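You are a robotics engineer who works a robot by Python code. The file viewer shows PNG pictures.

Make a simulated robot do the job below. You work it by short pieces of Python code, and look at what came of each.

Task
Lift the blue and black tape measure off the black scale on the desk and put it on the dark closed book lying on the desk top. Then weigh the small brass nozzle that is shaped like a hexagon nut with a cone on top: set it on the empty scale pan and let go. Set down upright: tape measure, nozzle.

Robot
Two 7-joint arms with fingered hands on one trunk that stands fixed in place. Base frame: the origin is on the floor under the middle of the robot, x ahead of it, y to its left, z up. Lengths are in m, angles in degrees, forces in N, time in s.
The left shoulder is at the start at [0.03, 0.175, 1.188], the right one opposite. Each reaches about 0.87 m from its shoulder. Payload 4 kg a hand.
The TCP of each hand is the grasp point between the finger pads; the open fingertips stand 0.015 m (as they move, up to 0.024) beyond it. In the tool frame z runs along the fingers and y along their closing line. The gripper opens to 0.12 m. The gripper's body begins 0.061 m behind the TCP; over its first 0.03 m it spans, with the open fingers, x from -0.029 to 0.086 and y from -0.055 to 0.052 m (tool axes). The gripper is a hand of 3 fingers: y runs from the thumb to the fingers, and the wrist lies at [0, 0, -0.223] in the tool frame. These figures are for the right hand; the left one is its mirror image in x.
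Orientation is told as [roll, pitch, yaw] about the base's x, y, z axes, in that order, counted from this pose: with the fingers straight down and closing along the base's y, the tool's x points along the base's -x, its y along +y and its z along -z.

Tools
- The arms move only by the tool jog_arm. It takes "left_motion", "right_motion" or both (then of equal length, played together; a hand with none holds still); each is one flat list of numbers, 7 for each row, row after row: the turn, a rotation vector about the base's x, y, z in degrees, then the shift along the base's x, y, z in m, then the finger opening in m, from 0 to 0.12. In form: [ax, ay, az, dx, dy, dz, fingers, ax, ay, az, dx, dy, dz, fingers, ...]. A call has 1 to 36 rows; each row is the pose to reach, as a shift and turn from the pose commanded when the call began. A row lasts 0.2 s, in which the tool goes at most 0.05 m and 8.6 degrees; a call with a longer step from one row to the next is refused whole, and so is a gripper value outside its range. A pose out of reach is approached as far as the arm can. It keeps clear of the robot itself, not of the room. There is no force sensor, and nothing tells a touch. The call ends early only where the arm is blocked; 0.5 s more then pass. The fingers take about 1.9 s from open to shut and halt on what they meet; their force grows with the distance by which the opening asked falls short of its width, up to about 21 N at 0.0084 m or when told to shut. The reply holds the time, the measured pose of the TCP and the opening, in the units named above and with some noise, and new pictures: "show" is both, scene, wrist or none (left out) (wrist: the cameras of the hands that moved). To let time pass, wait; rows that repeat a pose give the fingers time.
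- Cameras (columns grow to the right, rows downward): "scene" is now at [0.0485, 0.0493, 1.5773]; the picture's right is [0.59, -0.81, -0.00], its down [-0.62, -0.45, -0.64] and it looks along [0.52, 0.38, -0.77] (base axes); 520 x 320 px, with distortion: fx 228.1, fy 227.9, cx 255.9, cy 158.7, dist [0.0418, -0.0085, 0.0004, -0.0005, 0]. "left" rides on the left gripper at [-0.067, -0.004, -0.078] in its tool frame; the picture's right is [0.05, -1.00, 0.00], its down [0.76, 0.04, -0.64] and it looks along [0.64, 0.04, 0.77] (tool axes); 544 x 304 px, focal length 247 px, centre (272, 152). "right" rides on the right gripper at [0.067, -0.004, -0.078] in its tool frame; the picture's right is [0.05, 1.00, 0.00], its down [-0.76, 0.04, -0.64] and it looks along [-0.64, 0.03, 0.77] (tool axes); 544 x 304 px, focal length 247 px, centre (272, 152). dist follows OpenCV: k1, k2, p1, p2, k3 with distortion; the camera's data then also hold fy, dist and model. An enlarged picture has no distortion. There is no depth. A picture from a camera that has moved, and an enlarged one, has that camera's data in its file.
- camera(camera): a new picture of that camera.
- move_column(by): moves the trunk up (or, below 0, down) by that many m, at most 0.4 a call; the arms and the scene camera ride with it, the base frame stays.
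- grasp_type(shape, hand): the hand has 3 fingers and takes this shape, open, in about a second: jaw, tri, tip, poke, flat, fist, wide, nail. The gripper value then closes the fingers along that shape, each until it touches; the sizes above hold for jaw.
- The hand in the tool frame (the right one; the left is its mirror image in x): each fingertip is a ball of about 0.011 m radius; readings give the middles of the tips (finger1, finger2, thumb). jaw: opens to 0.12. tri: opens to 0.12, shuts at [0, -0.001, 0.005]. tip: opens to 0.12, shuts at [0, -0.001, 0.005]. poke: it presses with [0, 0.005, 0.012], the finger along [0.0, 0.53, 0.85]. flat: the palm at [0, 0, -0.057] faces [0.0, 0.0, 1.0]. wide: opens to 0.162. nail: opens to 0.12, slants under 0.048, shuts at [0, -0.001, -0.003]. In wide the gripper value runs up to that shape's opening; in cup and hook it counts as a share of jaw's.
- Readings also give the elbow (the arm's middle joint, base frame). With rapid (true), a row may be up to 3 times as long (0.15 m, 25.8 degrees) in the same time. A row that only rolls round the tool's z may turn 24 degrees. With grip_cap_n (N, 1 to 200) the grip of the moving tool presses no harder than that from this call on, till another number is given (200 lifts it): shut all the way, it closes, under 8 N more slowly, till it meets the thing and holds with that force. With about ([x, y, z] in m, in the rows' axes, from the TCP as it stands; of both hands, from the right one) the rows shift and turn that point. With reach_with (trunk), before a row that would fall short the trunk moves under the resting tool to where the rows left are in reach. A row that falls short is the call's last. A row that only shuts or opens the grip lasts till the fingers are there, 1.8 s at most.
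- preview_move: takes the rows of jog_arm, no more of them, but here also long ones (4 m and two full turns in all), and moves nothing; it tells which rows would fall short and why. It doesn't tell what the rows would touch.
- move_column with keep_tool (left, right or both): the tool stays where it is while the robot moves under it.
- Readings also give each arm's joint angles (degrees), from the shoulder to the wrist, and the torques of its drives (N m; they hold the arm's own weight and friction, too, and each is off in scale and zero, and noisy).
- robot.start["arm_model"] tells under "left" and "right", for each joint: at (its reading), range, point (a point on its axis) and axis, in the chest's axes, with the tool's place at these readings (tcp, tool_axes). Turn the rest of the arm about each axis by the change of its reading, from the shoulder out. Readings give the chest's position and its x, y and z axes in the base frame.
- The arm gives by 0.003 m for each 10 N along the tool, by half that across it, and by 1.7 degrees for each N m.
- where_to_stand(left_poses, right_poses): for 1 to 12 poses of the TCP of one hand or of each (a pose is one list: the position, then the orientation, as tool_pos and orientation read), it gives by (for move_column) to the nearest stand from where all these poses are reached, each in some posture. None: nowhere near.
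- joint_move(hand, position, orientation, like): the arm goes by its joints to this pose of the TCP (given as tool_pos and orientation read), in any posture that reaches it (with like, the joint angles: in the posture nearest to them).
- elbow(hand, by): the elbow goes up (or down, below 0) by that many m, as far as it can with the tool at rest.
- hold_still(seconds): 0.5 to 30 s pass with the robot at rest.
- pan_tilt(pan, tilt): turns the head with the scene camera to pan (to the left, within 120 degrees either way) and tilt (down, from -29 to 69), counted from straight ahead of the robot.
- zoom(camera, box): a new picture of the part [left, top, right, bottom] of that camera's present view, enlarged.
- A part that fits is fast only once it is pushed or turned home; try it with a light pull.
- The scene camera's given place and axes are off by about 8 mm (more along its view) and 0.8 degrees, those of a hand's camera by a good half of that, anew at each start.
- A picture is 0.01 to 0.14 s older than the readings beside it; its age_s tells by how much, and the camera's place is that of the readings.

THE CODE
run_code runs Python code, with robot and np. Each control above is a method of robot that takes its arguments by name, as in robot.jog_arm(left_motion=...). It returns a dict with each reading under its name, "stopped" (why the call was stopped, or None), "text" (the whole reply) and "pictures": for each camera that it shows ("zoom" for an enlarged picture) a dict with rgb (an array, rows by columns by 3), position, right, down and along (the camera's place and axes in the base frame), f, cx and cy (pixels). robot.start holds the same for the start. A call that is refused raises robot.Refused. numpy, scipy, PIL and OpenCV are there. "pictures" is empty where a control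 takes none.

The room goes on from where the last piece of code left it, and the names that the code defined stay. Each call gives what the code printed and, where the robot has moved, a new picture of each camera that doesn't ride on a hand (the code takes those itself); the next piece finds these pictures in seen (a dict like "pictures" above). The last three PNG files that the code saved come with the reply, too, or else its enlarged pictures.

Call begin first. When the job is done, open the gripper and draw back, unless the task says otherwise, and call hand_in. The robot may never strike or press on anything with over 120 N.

Request:
begin()

```text
The code runs in /workdir/runs/start0.
clock: 0.0
left_tool_pos: [0.4518, 0.4556, 1.1051]
left_orientation: [0.0, -0.1, 0.0]
left_finger_gap: 0.1198
left_shape: jaw
left_fingertips: [[-0.0146, 0.0708, 0.0045], [0.0148, 0.0707, 0.0049], [-0.0001, -0.0723, 0.0041]]
left_joint angles: [13.0, 25.4, -20.0, 83.5, -9.9, 62.4, 63.4]
left_joint torques: [-4.23, -14.55, -0.26, -7.2, -0.18, -0.02, 0.12]
left_elbow: [0.1969, 0.3202, 1.4399]
right_tool_pos: [0.4477, 0.0343, 1.0502]
right_orientation: [0.0, 0.0, 0.0]
right_finger_gap: 0.12
right_shape: jaw
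right_fingertips: [[0.0146, 0.0694, 0.0053], [-0.0152, 0.0695, 0.0045], [-0.0002, -0.0718, 0.0037]]
right_joint angles: [-27.5, 42.1, 1.3, 98.4, -23.7, 51.8, -44.7]
right_joint torques: [-4.47, -12.45, 2.15, -3.77, 0.17, 0.17, -0.08]
right_elbow: [0.2504, -0.1449, 1.4382]
trunk travel left (down, up): [-0.25, 0.29]
chest position: [0.0006, 0.0002, 1.1888]
chest axes: [[1.0, -0.0002, -0.0004], [0.0002, 1.0, -0.0001], [0.0004, 0.0001, 1.0]]
head pan, tilt: [35.9, 50.0]
at 0 s; pictures: scene
```

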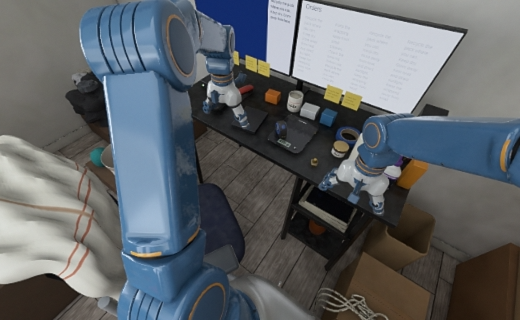

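```python
from PIL import Image
import cv2
def save(p,name,scale=1):
    im=Image.fromarray(np.asarray(p['rgb']).astype(np.uint8))
    if scale!=1: im=im.resize((int(im.width*scale),int(im.height*scale)),Image.LANCZOS)
    im.save(name)
print(robot.start.keys())
print({k:v for k,v in robot.start['pictures']['scene'].items() if k!='rgb'})
z=robot.zoom(camera='scene',box=[200,70,380,190])
print(z['text'])
save(z['pictures']['zoom'],'z.png',1)
l=robot.camera(camera='left'); r=robot.camera(camera='right')
save(l['pictures']['left'],'l.png',2); save(r['pictures']['right'],'r.png',2)
print({k:v for k,v in l['pictures']['left'].items() if k!='rgb'})
print(robot.start['arm_model'])
```

```text
dict_keys(['stopped', 'text', 'clock', 'left_tool_pos', 'left_orientation', 'left_finger_gap', 'left_shape', 'left_fingertips', 'left_joint angles', 'left_joint torques', 'left_elbow', 'right_tool_pos', 'right_orientation', 'right_finger_gap', 'right_shape', 'right_fingertips', 'right_joint angles', 'right_joint torques', 'right_elbow', 'trunk travel left (down, up)', 'chest position', 'chest axes', 'head pan, tilt', 'pictures', 'arm_model'])
{'position': array([0.0485, 0.0493, 1.5773]), 'right': array([ 5.863e-01, -8.101e-01, -2.000e-04]), 'down': array([-0.6204, -0.4488, -0.6431]), 'along': array([ 0.5209,  0.3772, -0.7657]), 'f': 228.1, 'cx': 255.9, 'cy': 158.7, 'fy': 227.9, 'dist': array([ 0.0418, -0.0085,  0.0004, -0.0005,  0.    ]), 'model': 'radial', 'age_s': 0.029}
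2.69 times; it has an f, cx and cy of its own
{'position': array([0.5183, 0.4515, 1.1834]), 'right': array([-5.380e-02, -9.985e-01,  6.000e-04]), 'down': array([-0.7641,  0.0416,  0.6438]), 'along': array([-0.6429,  0.0342, -0.7652]), 'f': 247.4, 'cx': 272.0, 'cy': 152.0, 'age_s': 0.026}
{'left': {'at': [12.98, 25.44, -20.04, 83.54, -9.86, 62.36, 63.36], 'range': [[-129.0, 129.0], [-84.0, 118.0], [-147.0, 147.0], [2.0, 147.0], [-164.0, 164.0], [-115.0, 115.0], [-172.0, 172.0]], 'point': [[0.0296, 0.1201, -0.1501], [0.0295, 0.1749, 0.0002], [0.0713, 0.2149, 0.0816], [0.1957, 0.3209, 0.2515], [0.2855, 0.3728, 0.2373], [0.451, 0.4558, 0.1406], [0.4511, 0.4558, 0.0706]], 'axis': [[-0.0004, 0.3428, 0.9394], [-0.2246, 0.9154, -0.3342], [-0.4183, -0.4003, -0.8154], [-0.5125, 0.8451, -0.1519], [-0.7922, -0.3972, 0.4633], [-0.4482, 0.8939, -0.0001], [-0.0007, -0.0002, 1.0]], 'slides': [False, False, False, False, False, False, False], 'tcp': [0.4512, 0.4558, -0.082], 'tool_axes': [[-1.0, 0.0001, -0.0007], [0.0001, 1.0, 0.0002], [0.0007, 0.0002, -1.0]]}, 'right': {'at': [-27.48, 42.15, 1.28, 98.44, -23.68, 51.79, -44.71], 'range': [[-129.0, 129.0], [-84.0, 118.0], [-147.0, 147.0], [2.0, 147.0], [-164.0, 164.0], [-115.0, 115.0], [-172.0, 172.0]], 'point': [[0.0296, -0.1202, -0.1501], [0.0295, -0.1751, 0.0002], [0.0889, -0.1714, 0.0804], [0.2509, -0.1424, 0.2492], [0.3299, -0.0832, 0.2143], [0.4454, 0.0335, 0.0852], [0.4455, 0.0335, 0.0152]], 'axis': [[0.0004, 0.343, -0.9394], [-0.4616, 0.8334, 0.3041], [0.5951, 0.0366, 0.8029], [-0.4762, 0.8208, 0.3155], [0.5532, 0.5585, -0.6182], [-0.7106, 0.7036, -0.0002], [0.0005, 0.0002, -1.0]], 'slides': [False, False, False, False, False, False, False], 'tcp': [0.4455, 0.0335, -0.1374], 'tool_axes': [[-1.0, 0.0001, -0.0005], [0.0001, 1.0, 0.0002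], [0.0005, 0.0002, -1.0]]}}
at 0 s; pictures: z.png, l.png, r.png
```

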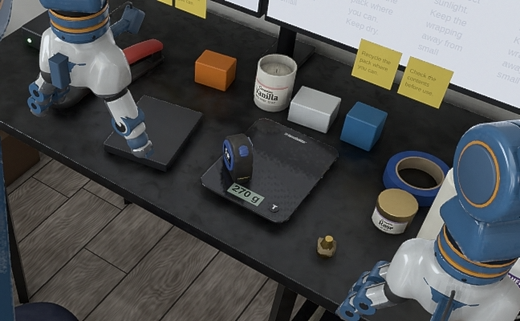

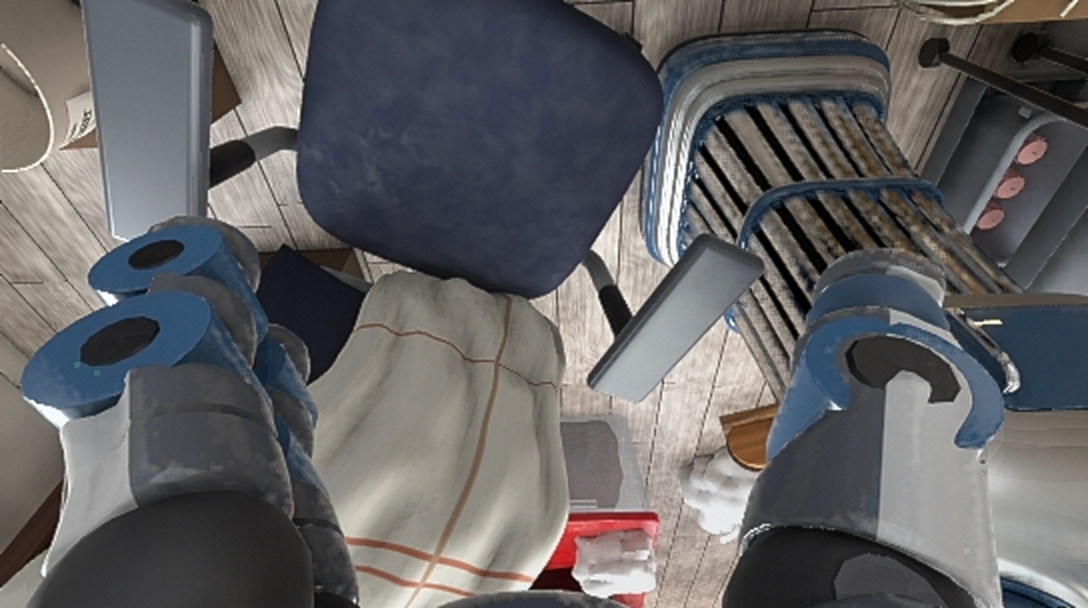

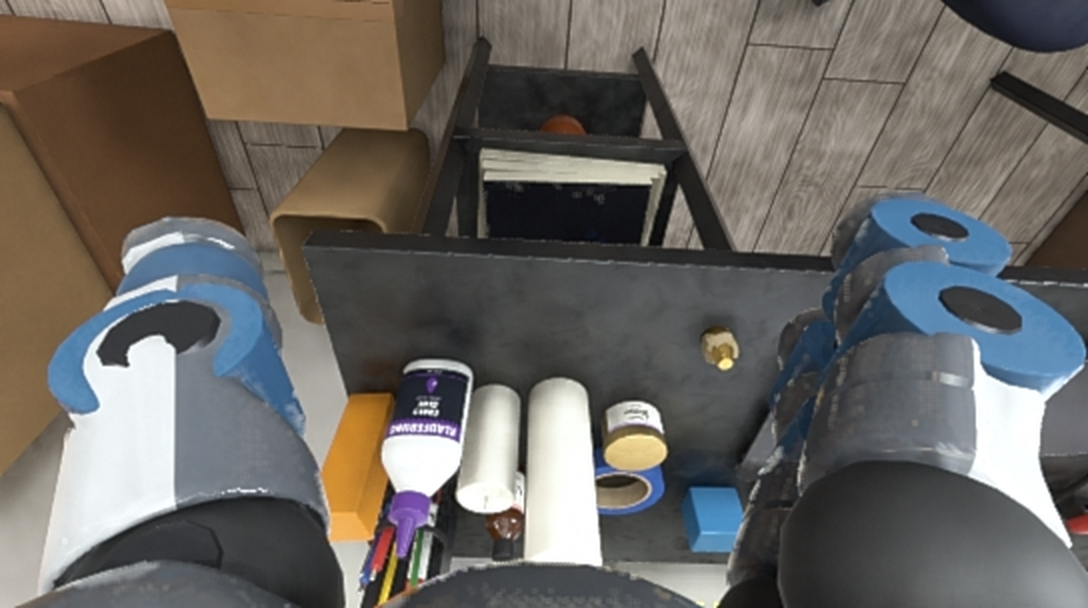

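```python
def cam(p): return {k:v for k,v in p.items() if k!='rgb'}
R0=r['pictures']['right']; print(cam(R0))
Z={}
for n,b in dict(a=[262,105,322,165],b=[222,90,282,150],c=[295,140,335,180]).items():
    z=robot.zoom(camera='scene',box=b); Z[n]=z['pictures']['zoom']; print(z['text'],cam(Z[n]),Z[n]['rgb'].shape)
    save(Z[n],f'z{n}.png',2)
```

```text
{'position': array([0.3798, 0.0305, 1.1279]), 'right': array([-5.220e-02,  9.987e-01, -4.000e-04]), 'down': array([0.7639, 0.0402, 0.6441]), 'along': array([ 0.6433,  0.0332, -0.7649]), 'f': 247.4, 'cx': 272.0, 'cy': 152.0, 'age_s': 0.017}
5.36 times; it has an f, cx and cy of its own {'position': array([0.0485, 0.0493, 1.5773]), 'right': array([ 5.863e-01, -8.101e-01, -2.000e-04]), 'down': array([-0.6204, -0.4488, -0.6431]), 'along': array([ 0.5209,  0.3772, -0.7657]), 'f': 1221.8, 'cx': 67.0, 'cy': 287.2, 'age_s': 0.029} (321, 520, 3)
5.36 times; it has an f, cx and cy of its own {'position': array([0.0485, 0.0493, 1.5773]), 'right': array([ 5.863e-01, -8.101e-01, -2.000e-04]), 'down': array([-0.6204, -0.4488, -0.6431]), 'along': array([ 0.5209,  0.3772, -0.7657]), 'f': 1223.4, 'cx': 280.6, 'cy': 367.4, 'age_s': 0.029} (321, 520, 3)
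8.04 times; it has an f, cx and cy of its own {'position': array([0.0485, 0.0493, 1.5773]), 'right': array([ 5.863e-01, -8.101e-01, -2.000e-04]), 'down': array([-0.6204, -0.4488, -0.6431]), 'along': array([ 0.5209,  0.3772, -0.7657]), 'f': 1832.8, 'cx': -213.6, 'cy': 150.2, 'age_s': 0.029} (321, 520, 3)
at 0 s; pictures: za.png, zb.png, zc.png
```

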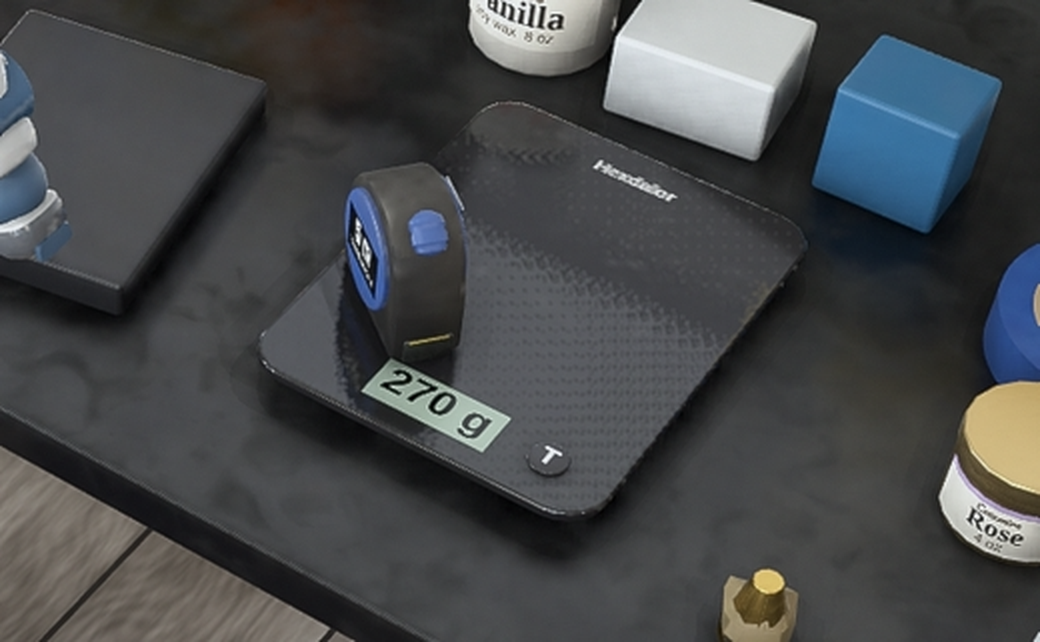

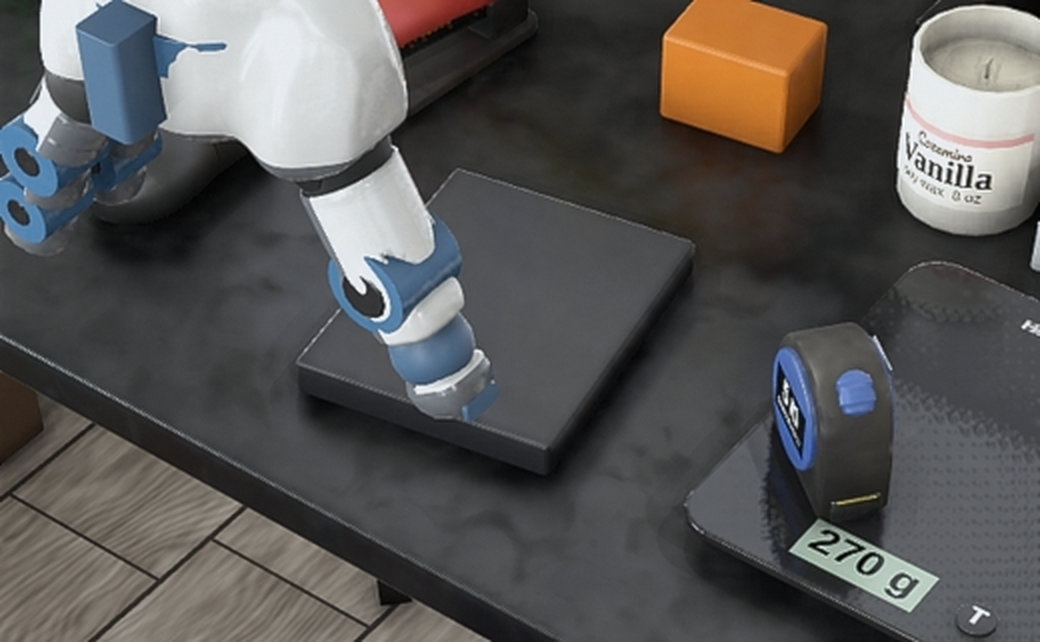

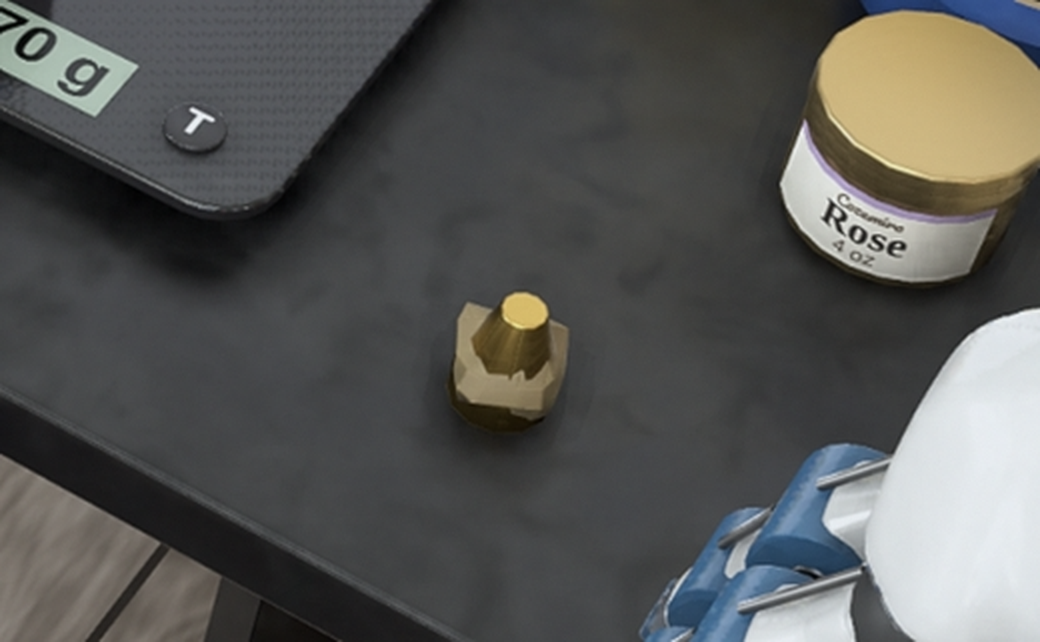

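```python
def ray(p,u,v):
    x=(u-p['cx'])/p['f']; y=(v-p['cy'])/p.get('fy',p['f'])
    if 'dist' in p and p['dist'] is not None:
        K=np.array([[p['f'],0,p['cx']],[0,p.get('fy',p['f']),p['cy']],[0,0,1]])
        x,y=cv2.undistortPoints(np.array([[[u,v]]],float),K,np.array(p['dist']))[0,0]
    d=x*np.array(p['right'])+y*np.array(p['down'])+np.array(p['along'])
    return np.array(p['position']),d/np.linalg.norm(d)
def tri(*rs):
    A=np.zeros((3,3));b=np.zeros(3)
    for o,d in rs:
        M=np.eye(3)-np.outer(d,d);A+=M;b+=M@o
    x=np.linalg.solve(A,b)
    return x.round(4),[round(float(np.linalg.norm(np.cross(x-o,d))),4) for o,d in rs]
def onz(p,u,v,z):
    o,d=ray(p,u,v); return (o+d*(z-o[2])/d[2]).round(4)
def proj(p,X):
    d=np.array(X)-p['position']; a=d@p['along']
    return np.array([p['cx']+p['f']*(d@p['right'])/a,p['cy']+p['f']*(d@p['down'])/a])
print('nozzle top',tri(ray(Z['c'],262,155),ray(R0,363,181.5)))
print('rose lid',tri(ray(Z['c'],465,48),ray(R0,317.5,226)))
print('blue cube top',tri(ray(Z['a'],459,43),ray(R0,359,267)))
```

```text
nozzle top (array([0.7103, 0.2148, 0.8151]), [0.004, 0.004])
rose lid (array([0.861 , 0.1575, 0.809 ]), [0.0008, 0.0008])
blue cube top (array([1.0388, 0.2983, 0.817 ]), [0.0034, 0.0034])
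at 0 s; pictures: none, as the robot has not moved
```

```python
for n,(u,v) in dict(s_fl=(258,350),s_fr=(585,520),s_br=(812,235),s_bl=(500,98),tape_fl=(397,362),tape_fr=(460,348),T=(548,457)).items():
    print(n,onz(Z['a'],u/2,v/2,0.785))
print('tape top',onz(Z['a'],405/2,190/2,0.85))
for n,(u,v) in dict(fl=(298,362),fr=(548,448),br=(694,243),bl=(460,170)).items():
    print('book',n,onz(Z['b'],u/2,v/2,0.785))
print('edge',onz(Z['b'],0,335/2,0.765),onz(Z['b'],560/2,640/2,0.765),onz(R0,155,124,0.765),onz(R0,410,136,0.765))
for p in ([0.75,0.42,0.83],[0.75,0.62,0.83],[0.71,0.21,0.79]):
  for h in ('left','right'):
    try:
        print(h,p,robot.where_to_stand(**{h+'_poses':[p+[0,0,0]]})['text'])
    except Exception as e: print(e)
```

```text
s_fl [0.7298 0.4723 0.785 ]
s_fr [0.7264 0.2999 0.785 ]
s_br [0.9501 0.3009 0.785 ]
s_bl [0.9513 0.4741 0.785 ]
tape_fl [0.7606 0.4166 0.785 ]
tape_fr [0.7852 0.3979 0.785 ]
T [0.7494 0.3313 0.785 ]
tape top [0.7965 0.4411 0.85  ]
book fl [0.7039 0.6814 0.785 ]
book fr [0.7262 0.5476 0.785 ]
book br [0.8918 0.5764 0.785 ]
book bl [0.8698 0.7095 0.785 ]
edge [0.6483 0.8318 0.765 ] [0.6457 0.4824 0.765 ] [ 0.6318 -0.1617  0.765 ] [0.6338 0.2948 0.765 ]
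left [0.75, 0.42, 0.83] by: None
right [0.75, 0.42, 0.83] by: None
left [0.75, 0.62, 0.83] by: None
right [0.75, 0.62, 0.83] by: None
left [0.71, 0.21, 0.79] by: None
right [0.71, 0.21, 0.79] by: None
at 0 s; pictures: scene
```

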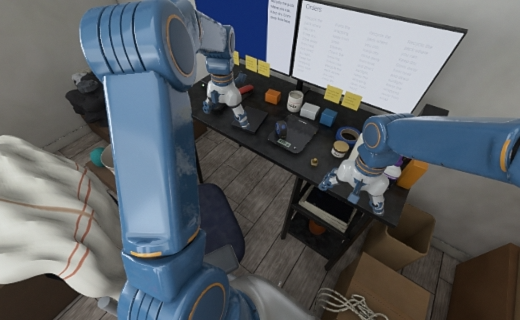

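```python
from scipy.spatial.transform import Rotation as Rot, Slerp
RREF=np.diag([-1.,1,-1])
def o2R(o): return Rot.from_euler('xyz',o,degrees=True).as_matrix()@RREF
def R2o(R): return Rot.from_matrix(R@RREF).as_euler('xyz',degrees=True)
S=dict(robot.start)
CMD={h:dict(p=np.array(S[h+'_tool_pos']),R=o2R(S[h+'_orientation']),g=0.12) for h in ('left','right')}
def upd(r):
    for k,v in r.items():
        if k not in('pictures','text'): S[k]=v
    return r
def mkrows(h,wps,step=0.04,ang=7.0):
    p0=CMD[h]['p'];R0_=CMD[h]['R'];rows=[]
    p,R,g=p0,R0_,CMD[h]['g']
    for (p1,R1,g1) in wps:
        p1=p if p1 is None else np.array(p1,float); 
        R1=R if R1 is None else (o2R(R1) if np.ndim(R1)==1 else R1)
        g1=g if g1 is None else g1
        rv=Rot.from_matrix(R1@R.T).as_rotvec()
        n=int(max(1,np.ceil(np.linalg.norm(p1-p)/step-1e-6),np.ceil(np.degrees(np.linalg.norm(rv))/ang-1e-6)))
        for i in range(1,n+1):
            t=i/n
            Rt=Rot.from_rotvec(rv*t).as_matrix()@R
            rows.append(list(Rot.from_matrix(Rt@R0_.T).as_rotvec(degrees=True))+list(p+(p1-p)*t-p0)+[g+(g1-g)*t])
        p,R,g=p1,R1,g1
    return rows,(p,R,g)
def status(h):
    print(h,'t',S['clock'],'pos',S[h+'_tool_pos'],'ori',S[h+'_orientation'],'gap',S[h+'_finger_gap'],'q',S[h+'_joint angles'],'elbow',S[h+'_elbow'],'chest',S['chest position'])
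def prev(h,wps,**k):
    rows,_=mkrows(h,wps,**k)
    r=robot.preview_move(**{h+'_motion':[float(x) for row in rows for x in row]}); print(len(rows),'rows:',r['text']); return r
def go(h,wps,step=0.04,ang=7.0,**k):
    rows,(p,R,g)=mkrows(h,wps,step,ang)
    assert len(rows)<=36,len(rows)
    r=upd(robot.jog_arm(**{h+'_motion':[float(x) for row in rows for x in row]},**k))
    err=np.linalg.norm(np.array(r[h+'_tool_pos'])-p)
    if r['stopped'] or err>0.006:
        print('!!',r['stopped'],err,r['text'])
        CMD[h]=dict(p=np.array(r[h+'_tool_pos']),R=o2R(r[h+'_orientation']),g=g)
    else: CMD[h]=dict(p=p,R=R,g=g)
    status(h); return r
def sync(h): CMD[h]['p']=np.array(S[h+'_tool_pos']);CMD[h]['R']=o2R(S[h+'_orientation'])
AM=robot.start['arm_model']
def fk(h,q,chest=(0,0,0)):
    m=AM[h];R=np.eye(3);t=np.zeros(3);pts=[]
    for i in range(7):
        a=np.array(m['axis'][i]);a=a/np.linalg.norm(a);c=np.array(m['point'][i])
        pts.append(R@c+t+chest)
        Ri=Rot.from_rotvec(a*np.radians(q[i]-m['at'][i])).as_matrix()
        t=R@(c-Ri@c)+t;R=R@Ri
    return R@np.array(m['tcp'])+t+chest,R@np.array(m['tool_axes']).T,np.array(pts)
q=np.array(AM['left']['at'])
for e in (2,5,10,15,20,25,30,40):
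    q[3]=e;_,_,pts=fk('left',q);print(e,np.linalg.norm(pts[5]-pts[1]).round(4))
prev('left',[([0.62,0.42,1.05],[0,-70,15],None)])
```

```text
2 0.6412
5 0.6426
10 0.6439
15 0.644
20 0.6429
25 0.6405
30 0.6369
40 0.6262
11 rows: every row is in reach
left fingertips at the last pose, as now bent (base frame): [[0.611, 0.491, 1.063], [0.601, 0.489, 1.035], [0.641, 0.351, 1.05]]
at 0 s; pictures: scene
```

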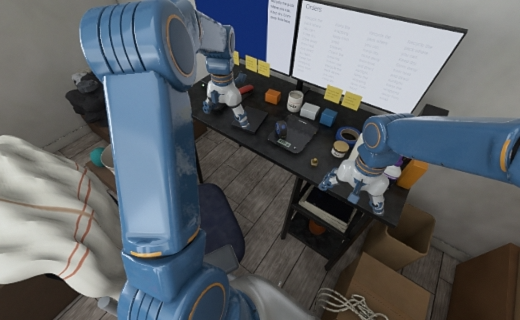

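```python
r=go('left',[([0.66,0.42,1.05],[0,-70,15],None)])
def snap(h,name=None,scale=2):
    p=robot.camera(camera=h)['pictures'][h]
    if name: save(p,name,scale)
    return p
L1=snap('left','l.png');print(cam(L1))
```

```text
left t 2.7 pos [0.6606, 0.4209, 1.0507] ori [-0.2, -70.0, 15.2] gap 0.1198 q [32.4, 42.6, 9.8, 98.3, -4.4, -36.4, 66.3] elbow [0.246, 0.3688, 1.3491] chest [0.0006, 0.0001, 1.1888]
{'position': array([0.6111, 0.4043, 1.1404]), 'right': array([ 0.2408, -0.9693, -0.0493]), 'down': array([-0.8464, -0.1848, -0.4996]), 'along': array([ 0.4751,  0.162 , -0.8649]), 'f': 247.4, 'cx': 272.0, 'cy': 152.0, 'age_s': 0.039}
at 3 s; pictures: scene, l.png
```

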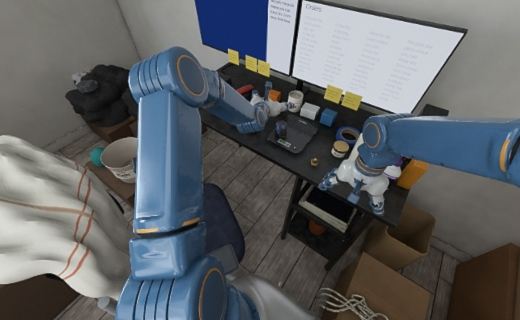

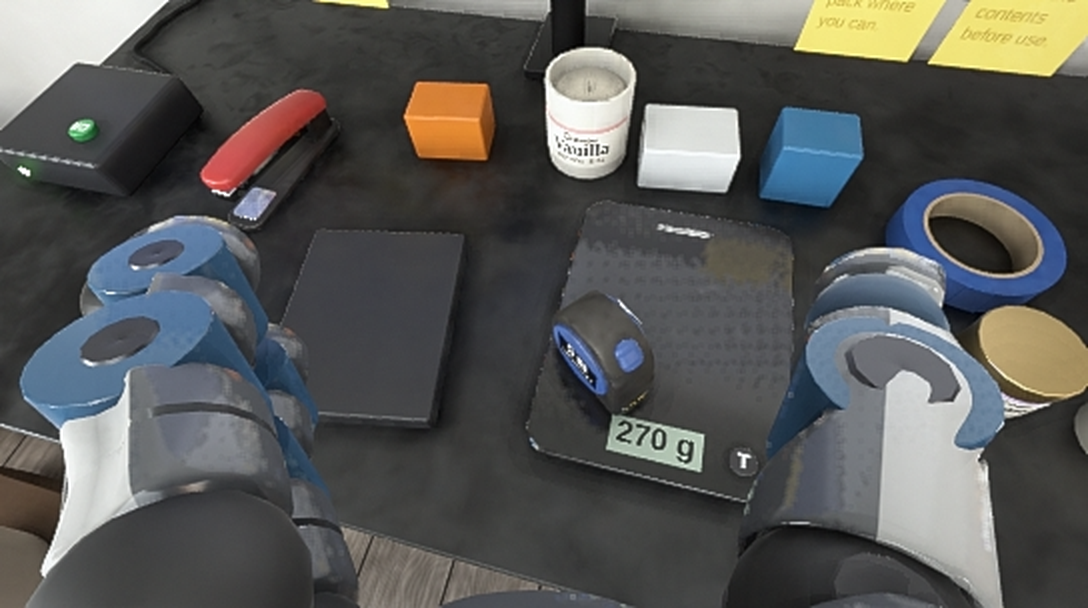

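```python
print('T',tri(ray(Z['a'],548/2,457/2),ray(L1,743/2,461/2)))
print('book br',tri(ray(Z['b'],694/2,243/2),ray(L1,465/2,234/2)))
print('book bl',tri(ray(Z['b'],460/2,170/2),ray(L1,316/2,230/2)))
print('book fr',tri(ray(Z['b'],548/2,448/2),ray(L1,430/2,421/2)))
print('disp fr',tri(ray(Z['a'],484/2,451/2),ray(L1,701/2,472/2)))
print('disp fl',tri(ray(Z['a'],362/2,390/2),ray(L1,606/2,449/2)))
print('tape btn',tri(ray(Z['a'],428/2,232/2),ray(L1,627/2,353/2)))
def zm(h,box,name=None,scale=2):
    p=robot.zoom(camera=h,box=[int(b) for b in box])['pictures']['zoom']
    if name: save(p,name,scale)
    return p
L1z=zm('left',[240,130,390,250],'l1z.png')
r=go('left',[([0.68,0.56,1.0],[0,-70,15],None)])
L2=snap('left','l2.png')
r=go('left',[([0.70,0.30,1.0],[0,-70,15],None)])
L3=snap('left','l3.png')
```

```text
T (array([0.704 , 0.3166, 0.8318]), [0.004, 0.004])
book br (array([0.8065, 0.5239, 0.8648]), [0.0007, 0.0007])
book bl (array([0.7959, 0.647 , 0.8539]), [0.0039, 0.0039])
book fr (array([0.6782, 0.5107, 0.8415]), [0.0013, 0.0013])
disp fr (array([0.6916, 0.3401, 0.8319]), [0.004, 0.004])
disp fl (array([0.6899, 0.3981, 0.8359]), [0.0028, 0.0028])
tape btn (array([0.7285, 0.3967, 0.8962]), [0.0039, 0.0039])
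left t 4.2 pos [0.6806, 0.5584, 0.9985] ori [0.0, -69.9, 15.1] gap 0.1198 q [49.7, 58.3, 22.2, 68.9, -34.5, -19.6, 80.4] elbow [0.2348, 0.4323, 1.2498] chest [0.0005, -0.0002, 1.1889]
left t 6.1 pos [0.7042, 0.2989, 1.0008] ori [-0.1, -69.9, 15.2] gap 0.1198 q [17.8, 55.1, 7.6, 93.7, 11.9, -46.2, 57.5] elbow [0.3088, 0.3103, 1.3114] chest [-0.0013, 0.0008, 1.1893]
at 6 s; pictures: scene, l1z.png, l2.png, l3.png
```

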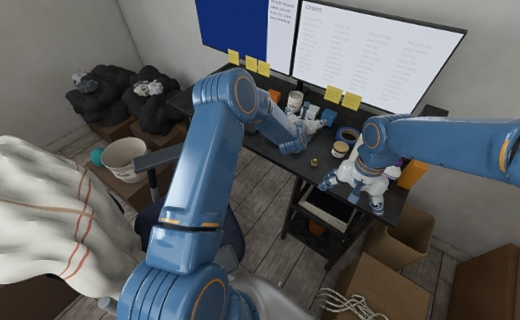

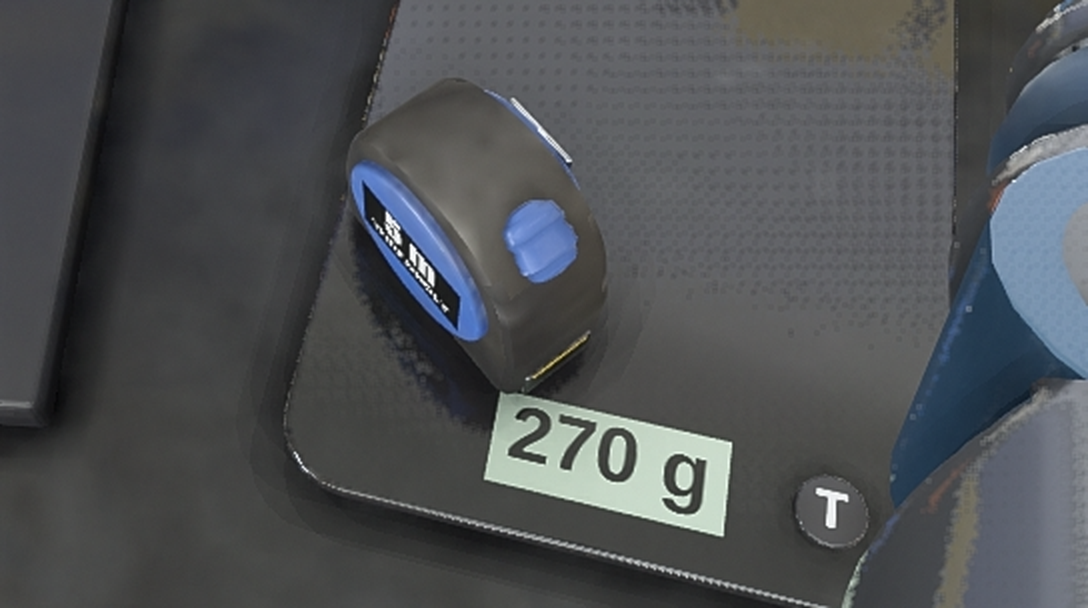

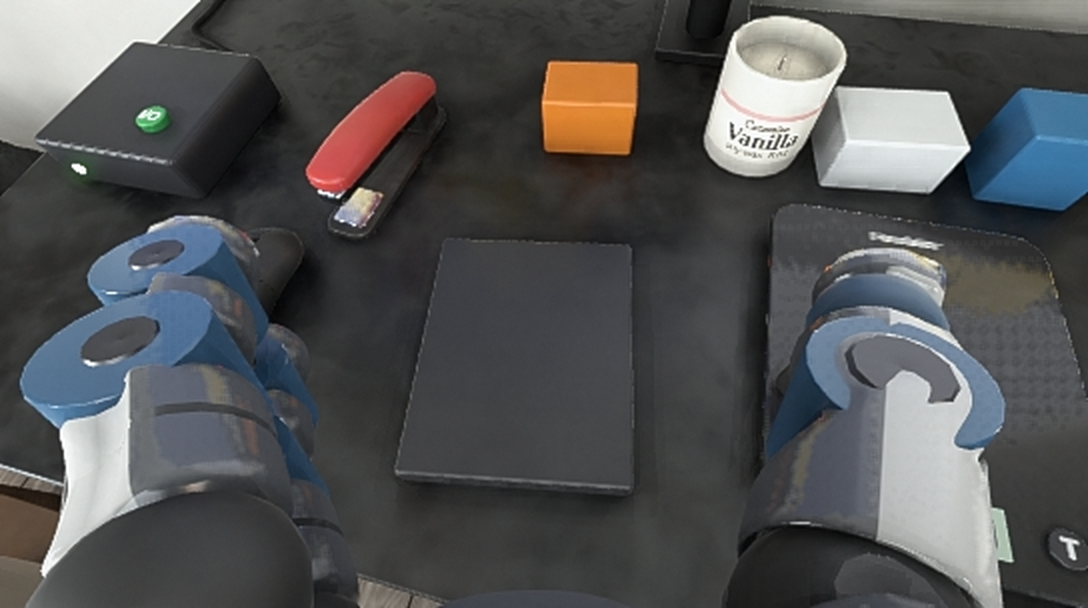

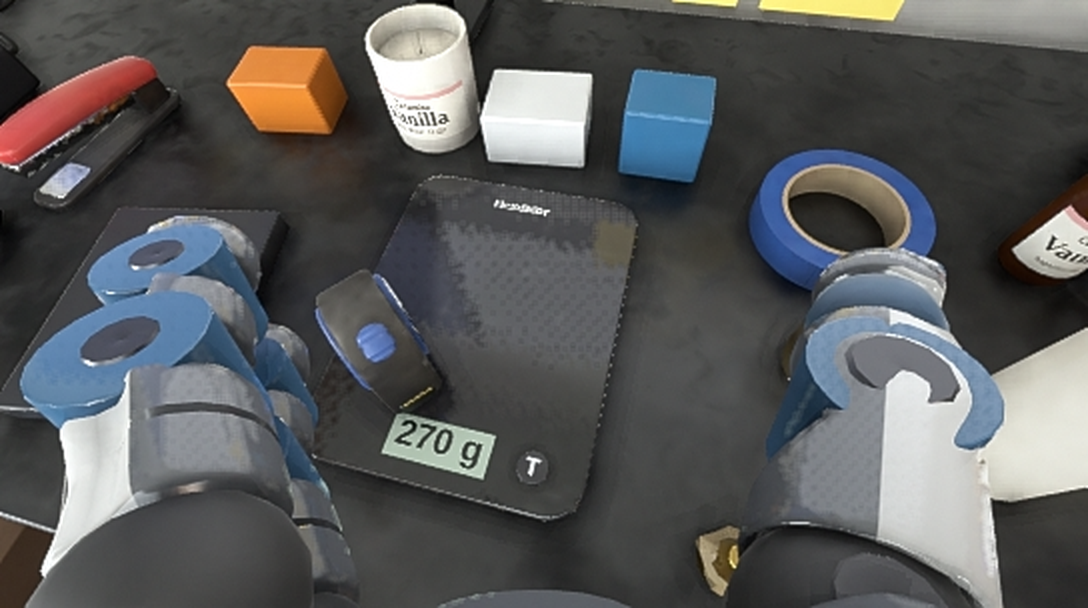

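```python
def T(*a): return tri(*[ray(p,u/2,v/2) for p,u,v in a])
print('T',T((L1,743,461),(L2,1070,549),(L3,533,467)))
print('disp fr',T((L1,701,472),(L2,1013,563),(L3,485,480)))
print('disp br',T((L1,704,435),(L2,1004,511),(L3,495,433)))
print('disp fl',T((L1,606,449),(L3,382,456)))
print('logo',T((L1,684,231),(L2,906,241),(L3,521,208)))
print('book br',T((L1,465,234),(L2,631,245),(L3,279,211)))
print('book bl',T((L1,316,230),(L2,444,239),(L3,116,208)))
print('book fr',T((L1,430,421),(L2,632,487)))
print('tape btn',T((L1,627,353),(L3,375,343)))
print('blue cube bottom fr',T((L1,831,207),(L3,695,182)))
print('blue cube bottom fl',T((L1,759,198),(L2,969,197),(L3,619,173)))
print('orange bottom fr',T((L1,488,161),(L2,629,155),(L3,332,134)))
print('orange bottom fl',T((L1,419,158),(L2,546,152),(L3,259,132)))
print('white bottom fr',T((L1,728,193),(L2,932,193),(L3,585,167)))
L3z=zm('left',[130,120,280,240],'l3z.png')
```

```text
T (array([0.7058, 0.3151, 0.8146]), [0.0002, 0.0016, 0.0015])
disp fr (array([0.6938, 0.3392, 0.8113]), [0.0002, 0.0015, 0.0014])
disp br (array([0.7177, 0.3403, 0.8139]), [0.0008, 0.0022, 0.0028])
disp fl (array([0.6941, 0.3999, 0.8119]), [0.0001, 0.0001])
logo (array([0.8806, 0.3696, 0.8147]), [0.0007, 0.0017, 0.0011])
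book br (array([0.8406, 0.5456, 0.8154]), [0.0005, 0.002, 0.0017])
book bl (array([0.8178, 0.6727, 0.8164]), [0.0004, 0.0013, 0.001])
book fr (array([0.6853, 0.5203, 0.8105]), [0.0003, 0.0003])
tape btn (array([0.7356, 0.3989, 0.8743]), [0.0, 0.0])
blue cube bottom fr (array([0.945 , 0.2487, 0.8006]), [0.0003, 0.0003])
blue cube bottom fl (array([0.9502, 0.3074, 0.7931]), [0.001, 0.0008, 0.0008])
orange bottom fr (array([0.9439, 0.5611, 0.7963]), [0.0005, 0.0016, 0.0013])
orange bottom fl (array([0.9341, 0.6289, 0.7966]), [0.0006, 0.0015, 0.0009])
white bottom fr (array([0.9468, 0.335 , 0.7968]), [0.0007, 0.0017, 0.0014])
at 6 s; pictures: l3z.png
```

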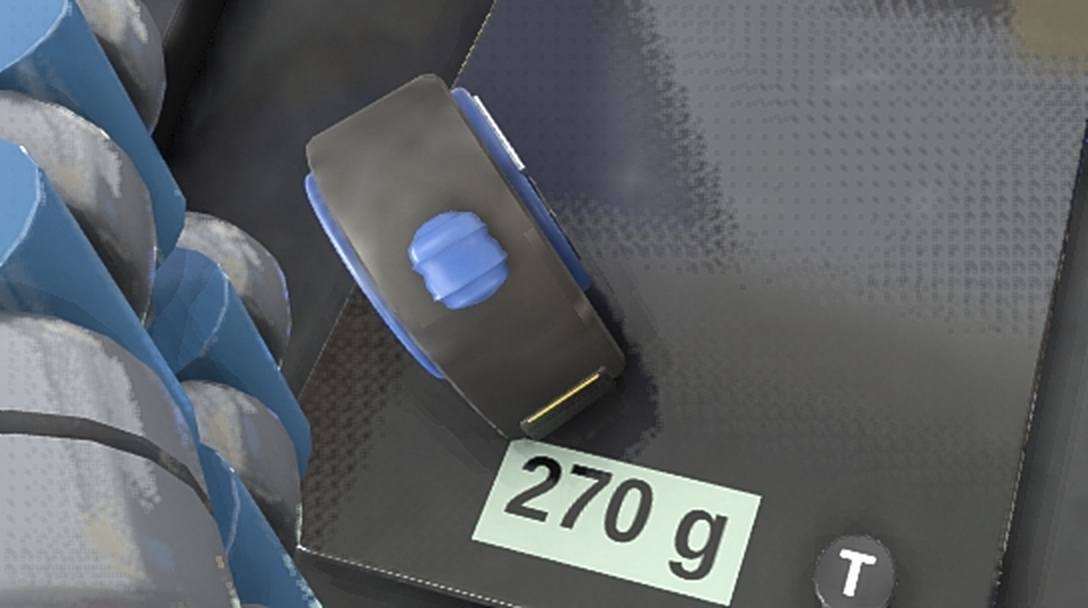

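```python
a=T((L3z,527,422),(L1z,533,378));b=T((L3z,598,376),(L1z,587,340));print(a,b)
print('clip',T((L3z,474,96),(L1z,512,99)),T((L3z,523,168),(L1z,570,162)))
print('btn',T((L3z,459,259),(L1z,541,241)))
for n,(u,v) in dict(fl=(505,437),fr=(625,365)).items(): print(n,onz(L3z,u/2,v/2,0.815))
for n,(u,v) in dict(fl=(508,392)).items(): print(n,onz(L1z,u/2,v/2,0.815))
for n,(u,v) in dict(bl=(308,145),br=(435,72)).items(): print(n,[onz(L3z,u/2,v/2,z) for z in (0.865,0.875,0.885)])
for n,(u,v) in dict(bl=(350,140),br=(458,78)).items(): print(n,[onz(L1z,u/2,v/2,z) for z in (0.865,0.875,0.885)])
for n,(u,v) in dict(fl=(395,472),fr=(632,487),br=(631,245),bl=(444,239)).items(): print('book',n,onz(L2,u/2,v/2,0.814))
for n,(u,v) in dict(fl=(312,457),fr=(572,525),br=(640,205),bl=(430,172)).items(): print('scale',n,onz(L3,u/2,v/2,0.813))
print('edge',onz(L3,0,505/2,0.796),onz(L1,345/2,527/2,0.796),onz(L1,530/2,583/2,0.796))
```

```text
(array([0.7193, 0.3925, 0.8265]), [0.0008, 0.0008]) (array([0.7326, 0.3807, 0.8268]), [0.001, 0.001])
clip (array([0.7715, 0.4106, 0.8738]), [0.0007, 0.0007]) (array([0.7579, 0.3942, 0.8728]), [0.0008, 0.0008])
btn (array([0.7352, 0.3978, 0.8747]), [0.0008, 0.0008])
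fl [0.7184 0.4012 0.815 ]
fr [0.7411 0.3801 0.815 ]
fl [0.7171 0.3977 0.815 ]
bl [array([0.7577, 0.4467, 0.865 ]), array([0.7532, 0.4394, 0.875 ]), array([0.7487, 0.4321, 0.885 ])]
br [array([0.7811, 0.4273, 0.865 ]), array([0.7756, 0.4209, 0.875 ]), array([0.7701, 0.4144, 0.885 ])]
bl [array([0.7556, 0.4481, 0.865 ]), array([0.7504, 0.4465, 0.875 ]), array([0.7451, 0.4449, 0.885 ])]
br [array([0.7792, 0.4252, 0.865 ]), array([0.7731, 0.4244, 0.875 ]), array([0.767 , 0.4237, 0.885 ])]
book fl [0.6624 0.6463 0.814 ]
book fr [0.6843 0.5206 0.814 ]
book br [0.8391 0.5453 0.814 ]
book bl [0.8179 0.6733 0.814 ]
scale fl [0.6842 0.4382 0.813 ]
scale fr [0.6843 0.2887 0.813 ]
scale br [0.9032 0.2863 0.813 ]
scale bl [0.9044 0.4495 0.813 ]
edge [0.6175 0.6173 0.796 ] [0.6101 0.5551 0.796 ] [0.6084 0.4299 0.796 ]
at 6 s; pictures: none, as the robot has not moved
```

```python
a=upd(robot.pan_tilt(pan=85,tilt=55)); HA=a['pictures']['scene']; save(HA,'ha.png',2)
a=upd(robot.pan_tilt(pan=-40,tilt=50)); HB=a['pictures']['scene']; save(HB,'hb.png',2)
a=upd(robot.pan_tilt(pan=25,tilt=42))
for p in ([0.75,0.412,0.852,0,-60,48],[0.74,0.588,0.853,0,-60,32],[0.745,0.592,0.853,0,-60,32],[0.79,0.365,0.83,0,-45,15],[0.68,0.205,0.815,0,-45,5]):
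    print(p,robot.where_to_stand(left_poses=[p])['text'])
```

```text
[0.75, 0.412, 0.852, 0, -60, 48] by: -0.2
[0.74, 0.588, 0.853, 0, -60, 32] by: None
[0.745, 0.592, 0.853, 0, -60, 32] by: None
[0.79, 0.365, 0.83, 0, -45, 15] by: None
[0.68, 0.205, 0.815, 0, -45, 5] by: -0.1
at 12 s; pictures: scene, ha.png, hb.png
```

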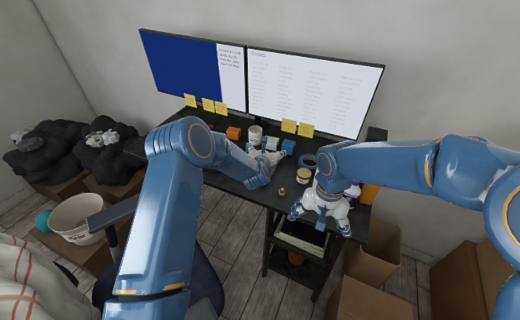

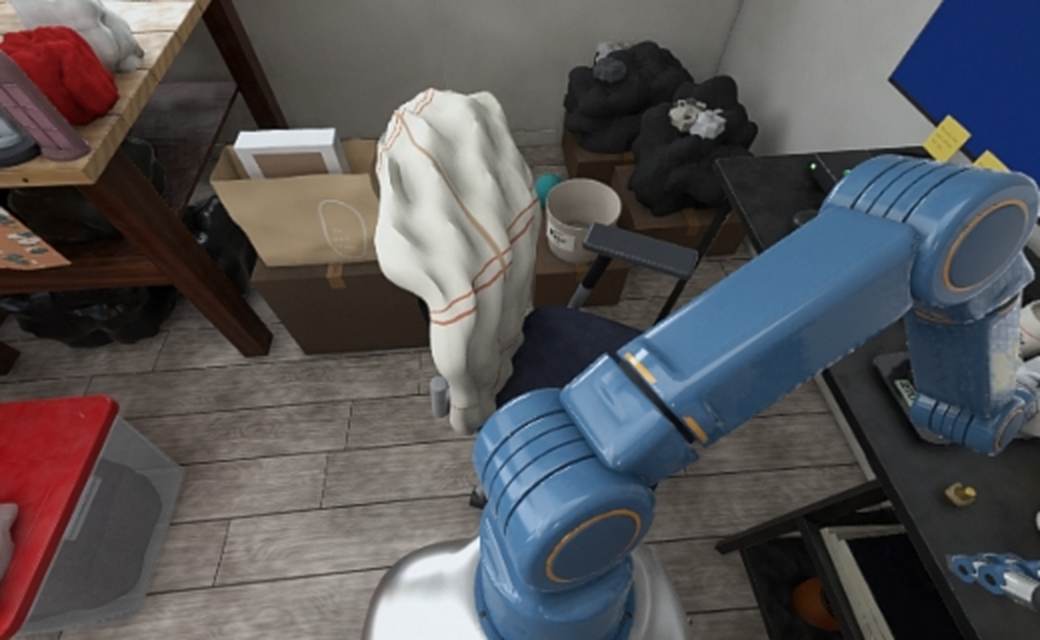

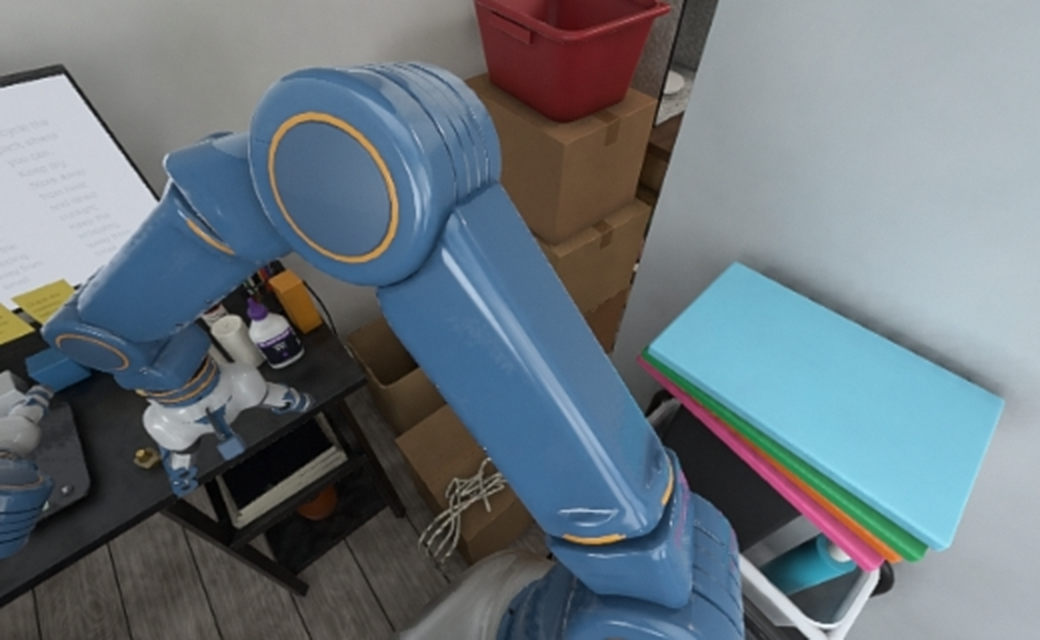

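```python
r=go('right',[([0.44,-0.10,1.12],None,None)])
r=go('left',[([0.66,0.31,1.0],[0,-60,35],None)])
r=upd(robot.move_column(by=-0.2,keep_tool='left'));print(r['text'])
sync('right')
```

```text
right t 13.1 pos [0.4385, -0.1023, 1.1216] ori [0.1, 0.0, 0.0] gap 0.12 q [-15.9, 23.8, 0.5, 106.2, -22.9, 58.0, -60.0] elbow [0.1873, -0.233, 1.4789] chest [-0.0011, 0.0006, 1.1893]
left t 14.4 pos [0.6598, 0.3094, 0.9997] ori [0.0, -60.0, 35.1] gap 0.1198 q [9.6, 51.7, 5.0, 96.8, 47.7, -51.0, 45.9] elbow [0.31, 0.2761, 1.3421] chest [-0.0012, 0.0005, 1.1893]
clock: 17.9
left_tool_pos: [0.6608, 0.3085, 1.0019]
left_orientation: [0.0, -59.9, 35.1]
left_finger_gap: 0.1198
left_shape: jaw
left_fingertips: [[-0.0146, 0.0708, 0.0045], [0.0148, 0.0707, 0.0049], [-0.0001, -0.0723, 0.0041]]
left_joint angles: [2.5, 30.6, 6.8, 93.9, 76.7, -45.6, 14.1]
left_joint torques: [-5.91, -14.8, 1.66, -6.71, -0.83, -0.31, 0.12]
left_elbow: [0.2302, 0.2709, 1.2397]
right_tool_pos: [0.4388, -0.1033, 0.9222]
right_orientation: [0.0, 0.0, 0.0]
right_finger_gap: 0.12
right_shape: jaw
right_fingertips: [[0.0146, 0.0694, 0.0053], [-0.0152, 0.0695, 0.0045], [-0.0002, -0.0718, 0.0037]]
right_joint angles: [-16.6, 23.7, -0.1, 106.1, -22.7, 58.2, -60.2]
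right_joint torques: [-4.02, -9.04, 2.15, -3.87, 0.07, 0.09, -0.06]
right_elbow: [0.1872, -0.228, 1.2776]
trunk travel left (down, up): [-0.05, 0.49]
chest position: [0.0009, 0.0006, 0.9895]
chest axes: [[1.0, 0.0, -0.0004], [0.0, 1.0, 0.0], [0.0004, 0.0, 1.0]]
head pan, tilt: [25.1, 41.9]
at 18 s; pictures: scene
```

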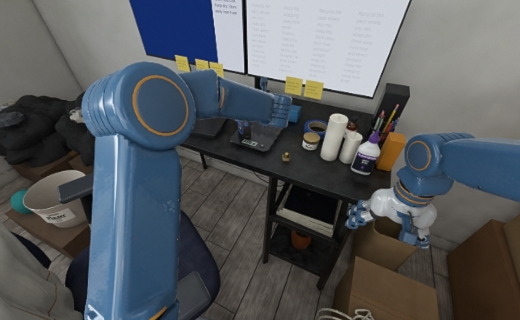

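```python
def zax(o): return o2R(o)[:,2]
oG=[0,-60,49]; pG=np.array([0.750,0.413,0.852])
for pl,o in (([0.74,0.588,0.853],[0,-60,32]),([0.735,0.583,0.853],[0,-60,32]),([0.73,0.58,0.853],[0,-60,32])):
    prev('left',[(pG-0.08*zax(oG)+[0,0,0.02],oG,None),(pG,None,None),(pG+[0,0,0.04],None,None),(np.array(pl)+[0,0,0.04],o,None),(pl,None,None)])
    w=np.array(pl)-0.223*zax(o); print(w,np.linalg.norm(w-[0.03,0.175,0.989]))
```

```text
13 rows: every row is in reach
left fingertips at the last pose, as now bent (base frame): [[0.713, 0.654, 0.865], [0.7, 0.646, 0.839], [0.781, 0.528, 0.853]]
[0.57622184 0.48566005 0.9645    ] 0.6288626389925375
13 rows: every row is in reach
left fingertips at the last pose, as now bent (base frame): [[0.708, 0.649, 0.865], [0.695, 0.641, 0.839], [0.776, 0.523, 0.853]]
[0.57122184 0.48066005 0.9645    ] 0.6220525699570352
13 rows: every row is in reach
left fingertips at the last pose, as now bent (base frame): [[0.703, 0.646, 0.865], [0.69, 0.638, 0.839], [0.771, 0.52, 0.853]]
[0.56622184 0.47766005 0.9645    ] 0.6162282215686824
at 18 s; pictures: scene
```

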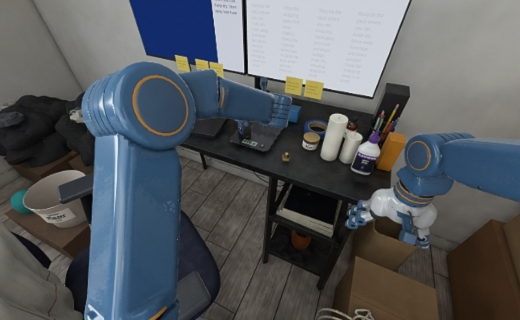

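```python
r=go('left',[(pG-0.075*zax(oG)+[0,0,0.03],oG,0.10)],step=0.025)
L4=snap('left','l4.png'); print(cam(L4))
SZ=zm('scene',[200,95,300,170],'sz.png')
print(S['left_fingertips'])
```

```text
left t 19.3 pos [0.7057, 0.3635, 0.921] ori [-0.1, -60.0, 49.0] gap 0.1033 q [4.7, 48.5, 3.3, 74.7, 78.9, -51.6, 17.8] elbow [0.3045, 0.2615, 1.1633] chest [0.0007, 0.0006, 0.9895]
{'position': array([0.6854, 0.3353, 1.0173]), 'right': array([ 0.7347, -0.6768, -0.0459]), 'down': array([-0.6485, -0.6808, -0.3406]), 'along': array([ 0.1992,  0.28  , -0.9391]), 'f': 247.4, 'cx': 272.0, 'cy': 152.0, 'age_s': 0.016}
[[-0.0145, 0.0604, 0.0052], [0.0149, 0.0608, 0.0045], [-0.0005, -0.0615, 0.0048]]
at 19 s; pictures: scene, l4.png, sz.png
```

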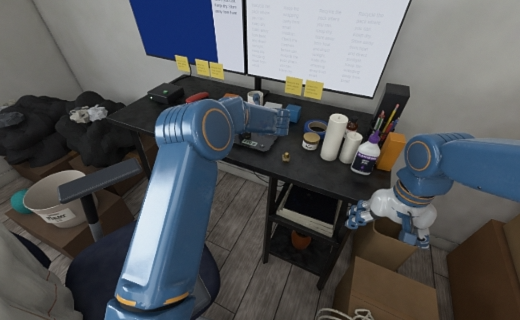

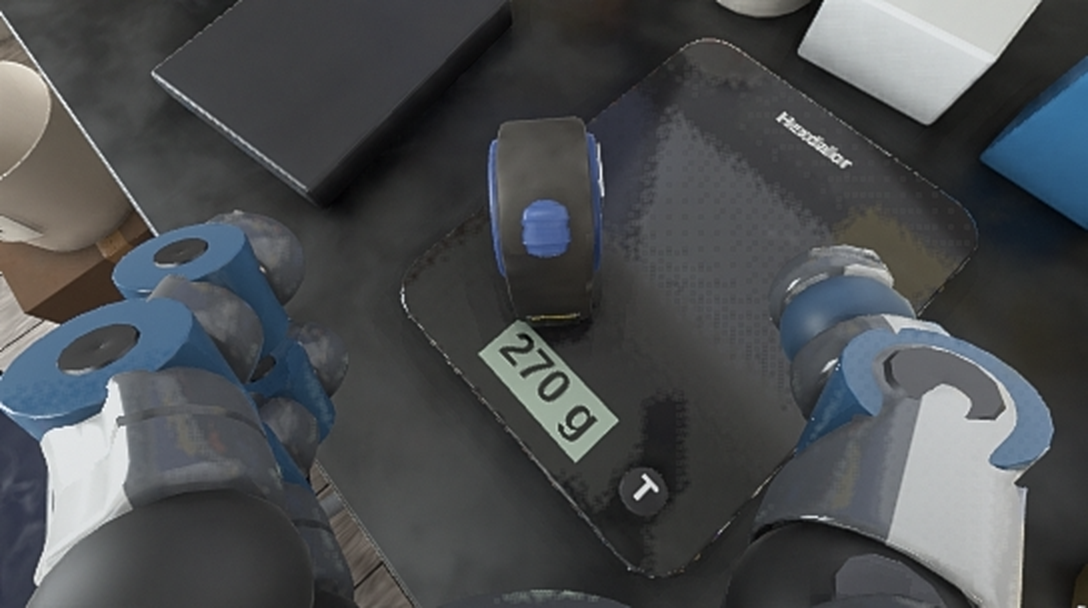

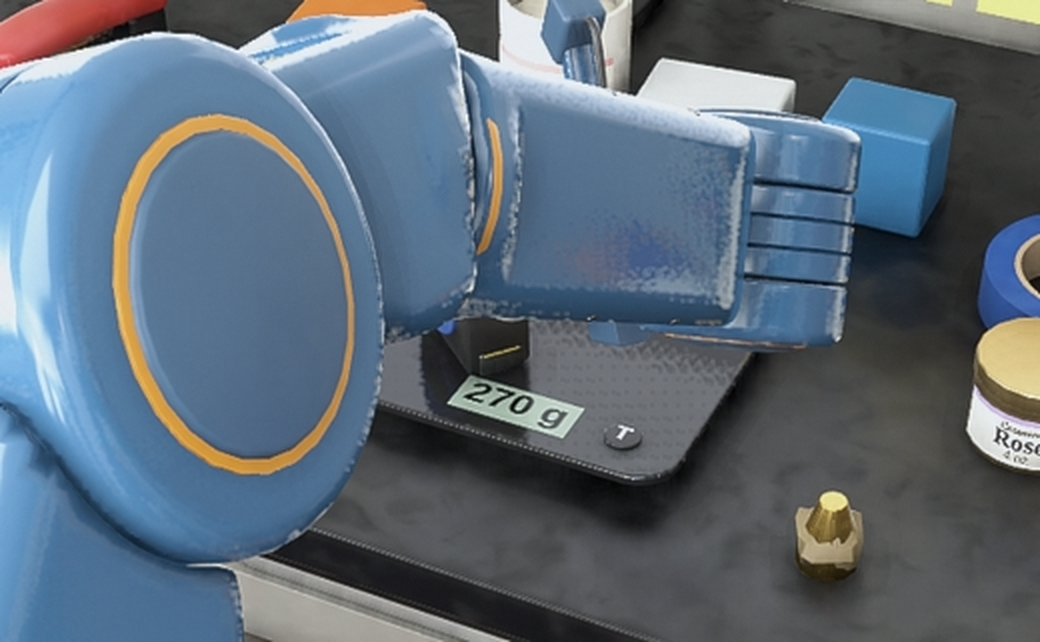

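```python
L4z=zm('left',[210,45,340,175],'l4z.png')
print('btn',T((L1,627,353),(L3,375,343),(L4,546,228)))
print('hook',T((L3z,562,399),(L1z,560,359),(L4,552,317)))
print('T',T((L1,743,461),(L3,533,467),(L4,644,490)))
print('dispfr',T((L1,701,472),(L3,485,480),(L4,576,462)))
for n,(u,v) in dict(bl=(499,122),br=(586,118)).items(): print(n,[onz(L4,u/2,v/2,z) for z in (0.86,0.867,0.875)])
for n,(u,v) in dict(fl=(515,322),fr=(590,322)).items(): print(n,[onz(L4,u/2,v/2,z) for z in (0.815,0.82)])
print('back tri',T((L3z,371,108),(L1z,404,109),(L4,542,118)))
prev('right',[([0.56,0.02,0.92],[0,-25,60],None)])
```

```text
btn (array([0.7355, 0.3985, 0.8733]), [0.0006, 0.0009, 0.0014])
hook (array([0.7252, 0.3863, 0.8271]), [0.0014, 0.0005, 0.0011])
T (array([0.7057, 0.3149, 0.8167]), [0.0006, 0.0013, 0.0011])
dispfr (array([0.6939, 0.3391, 0.8128]), [0.0004, 0.0011, 0.0008])
bl [array([0.7575, 0.4503, 0.86  ]), array([0.7543, 0.4452, 0.867 ]), array([0.7506, 0.4393, 0.875 ])]
br [array([0.7829, 0.4277, 0.86  ]), array([0.7786, 0.4235, 0.867 ]), array([0.7736, 0.4188, 0.875 ])]
fl [array([0.7137, 0.3982, 0.815 ]), array([0.713 , 0.3966, 0.82  ])]
fr [array([0.737, 0.376, 0.815]), array([0.7358, 0.375 , 0.82  ])]
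back tri (array([0.7684, 0.4369, 0.8647]), [0.001, 0.0008, 0.0002])
10 rows: every row is in reach
right fingertips at the last pose, as now bent (base frame): [[0.493, 0.045, 0.908], [0.507, 0.069, 0.921], [0.623, -0.015, 0.916]]
at 19 s; pictures: scene, l4z.png
```

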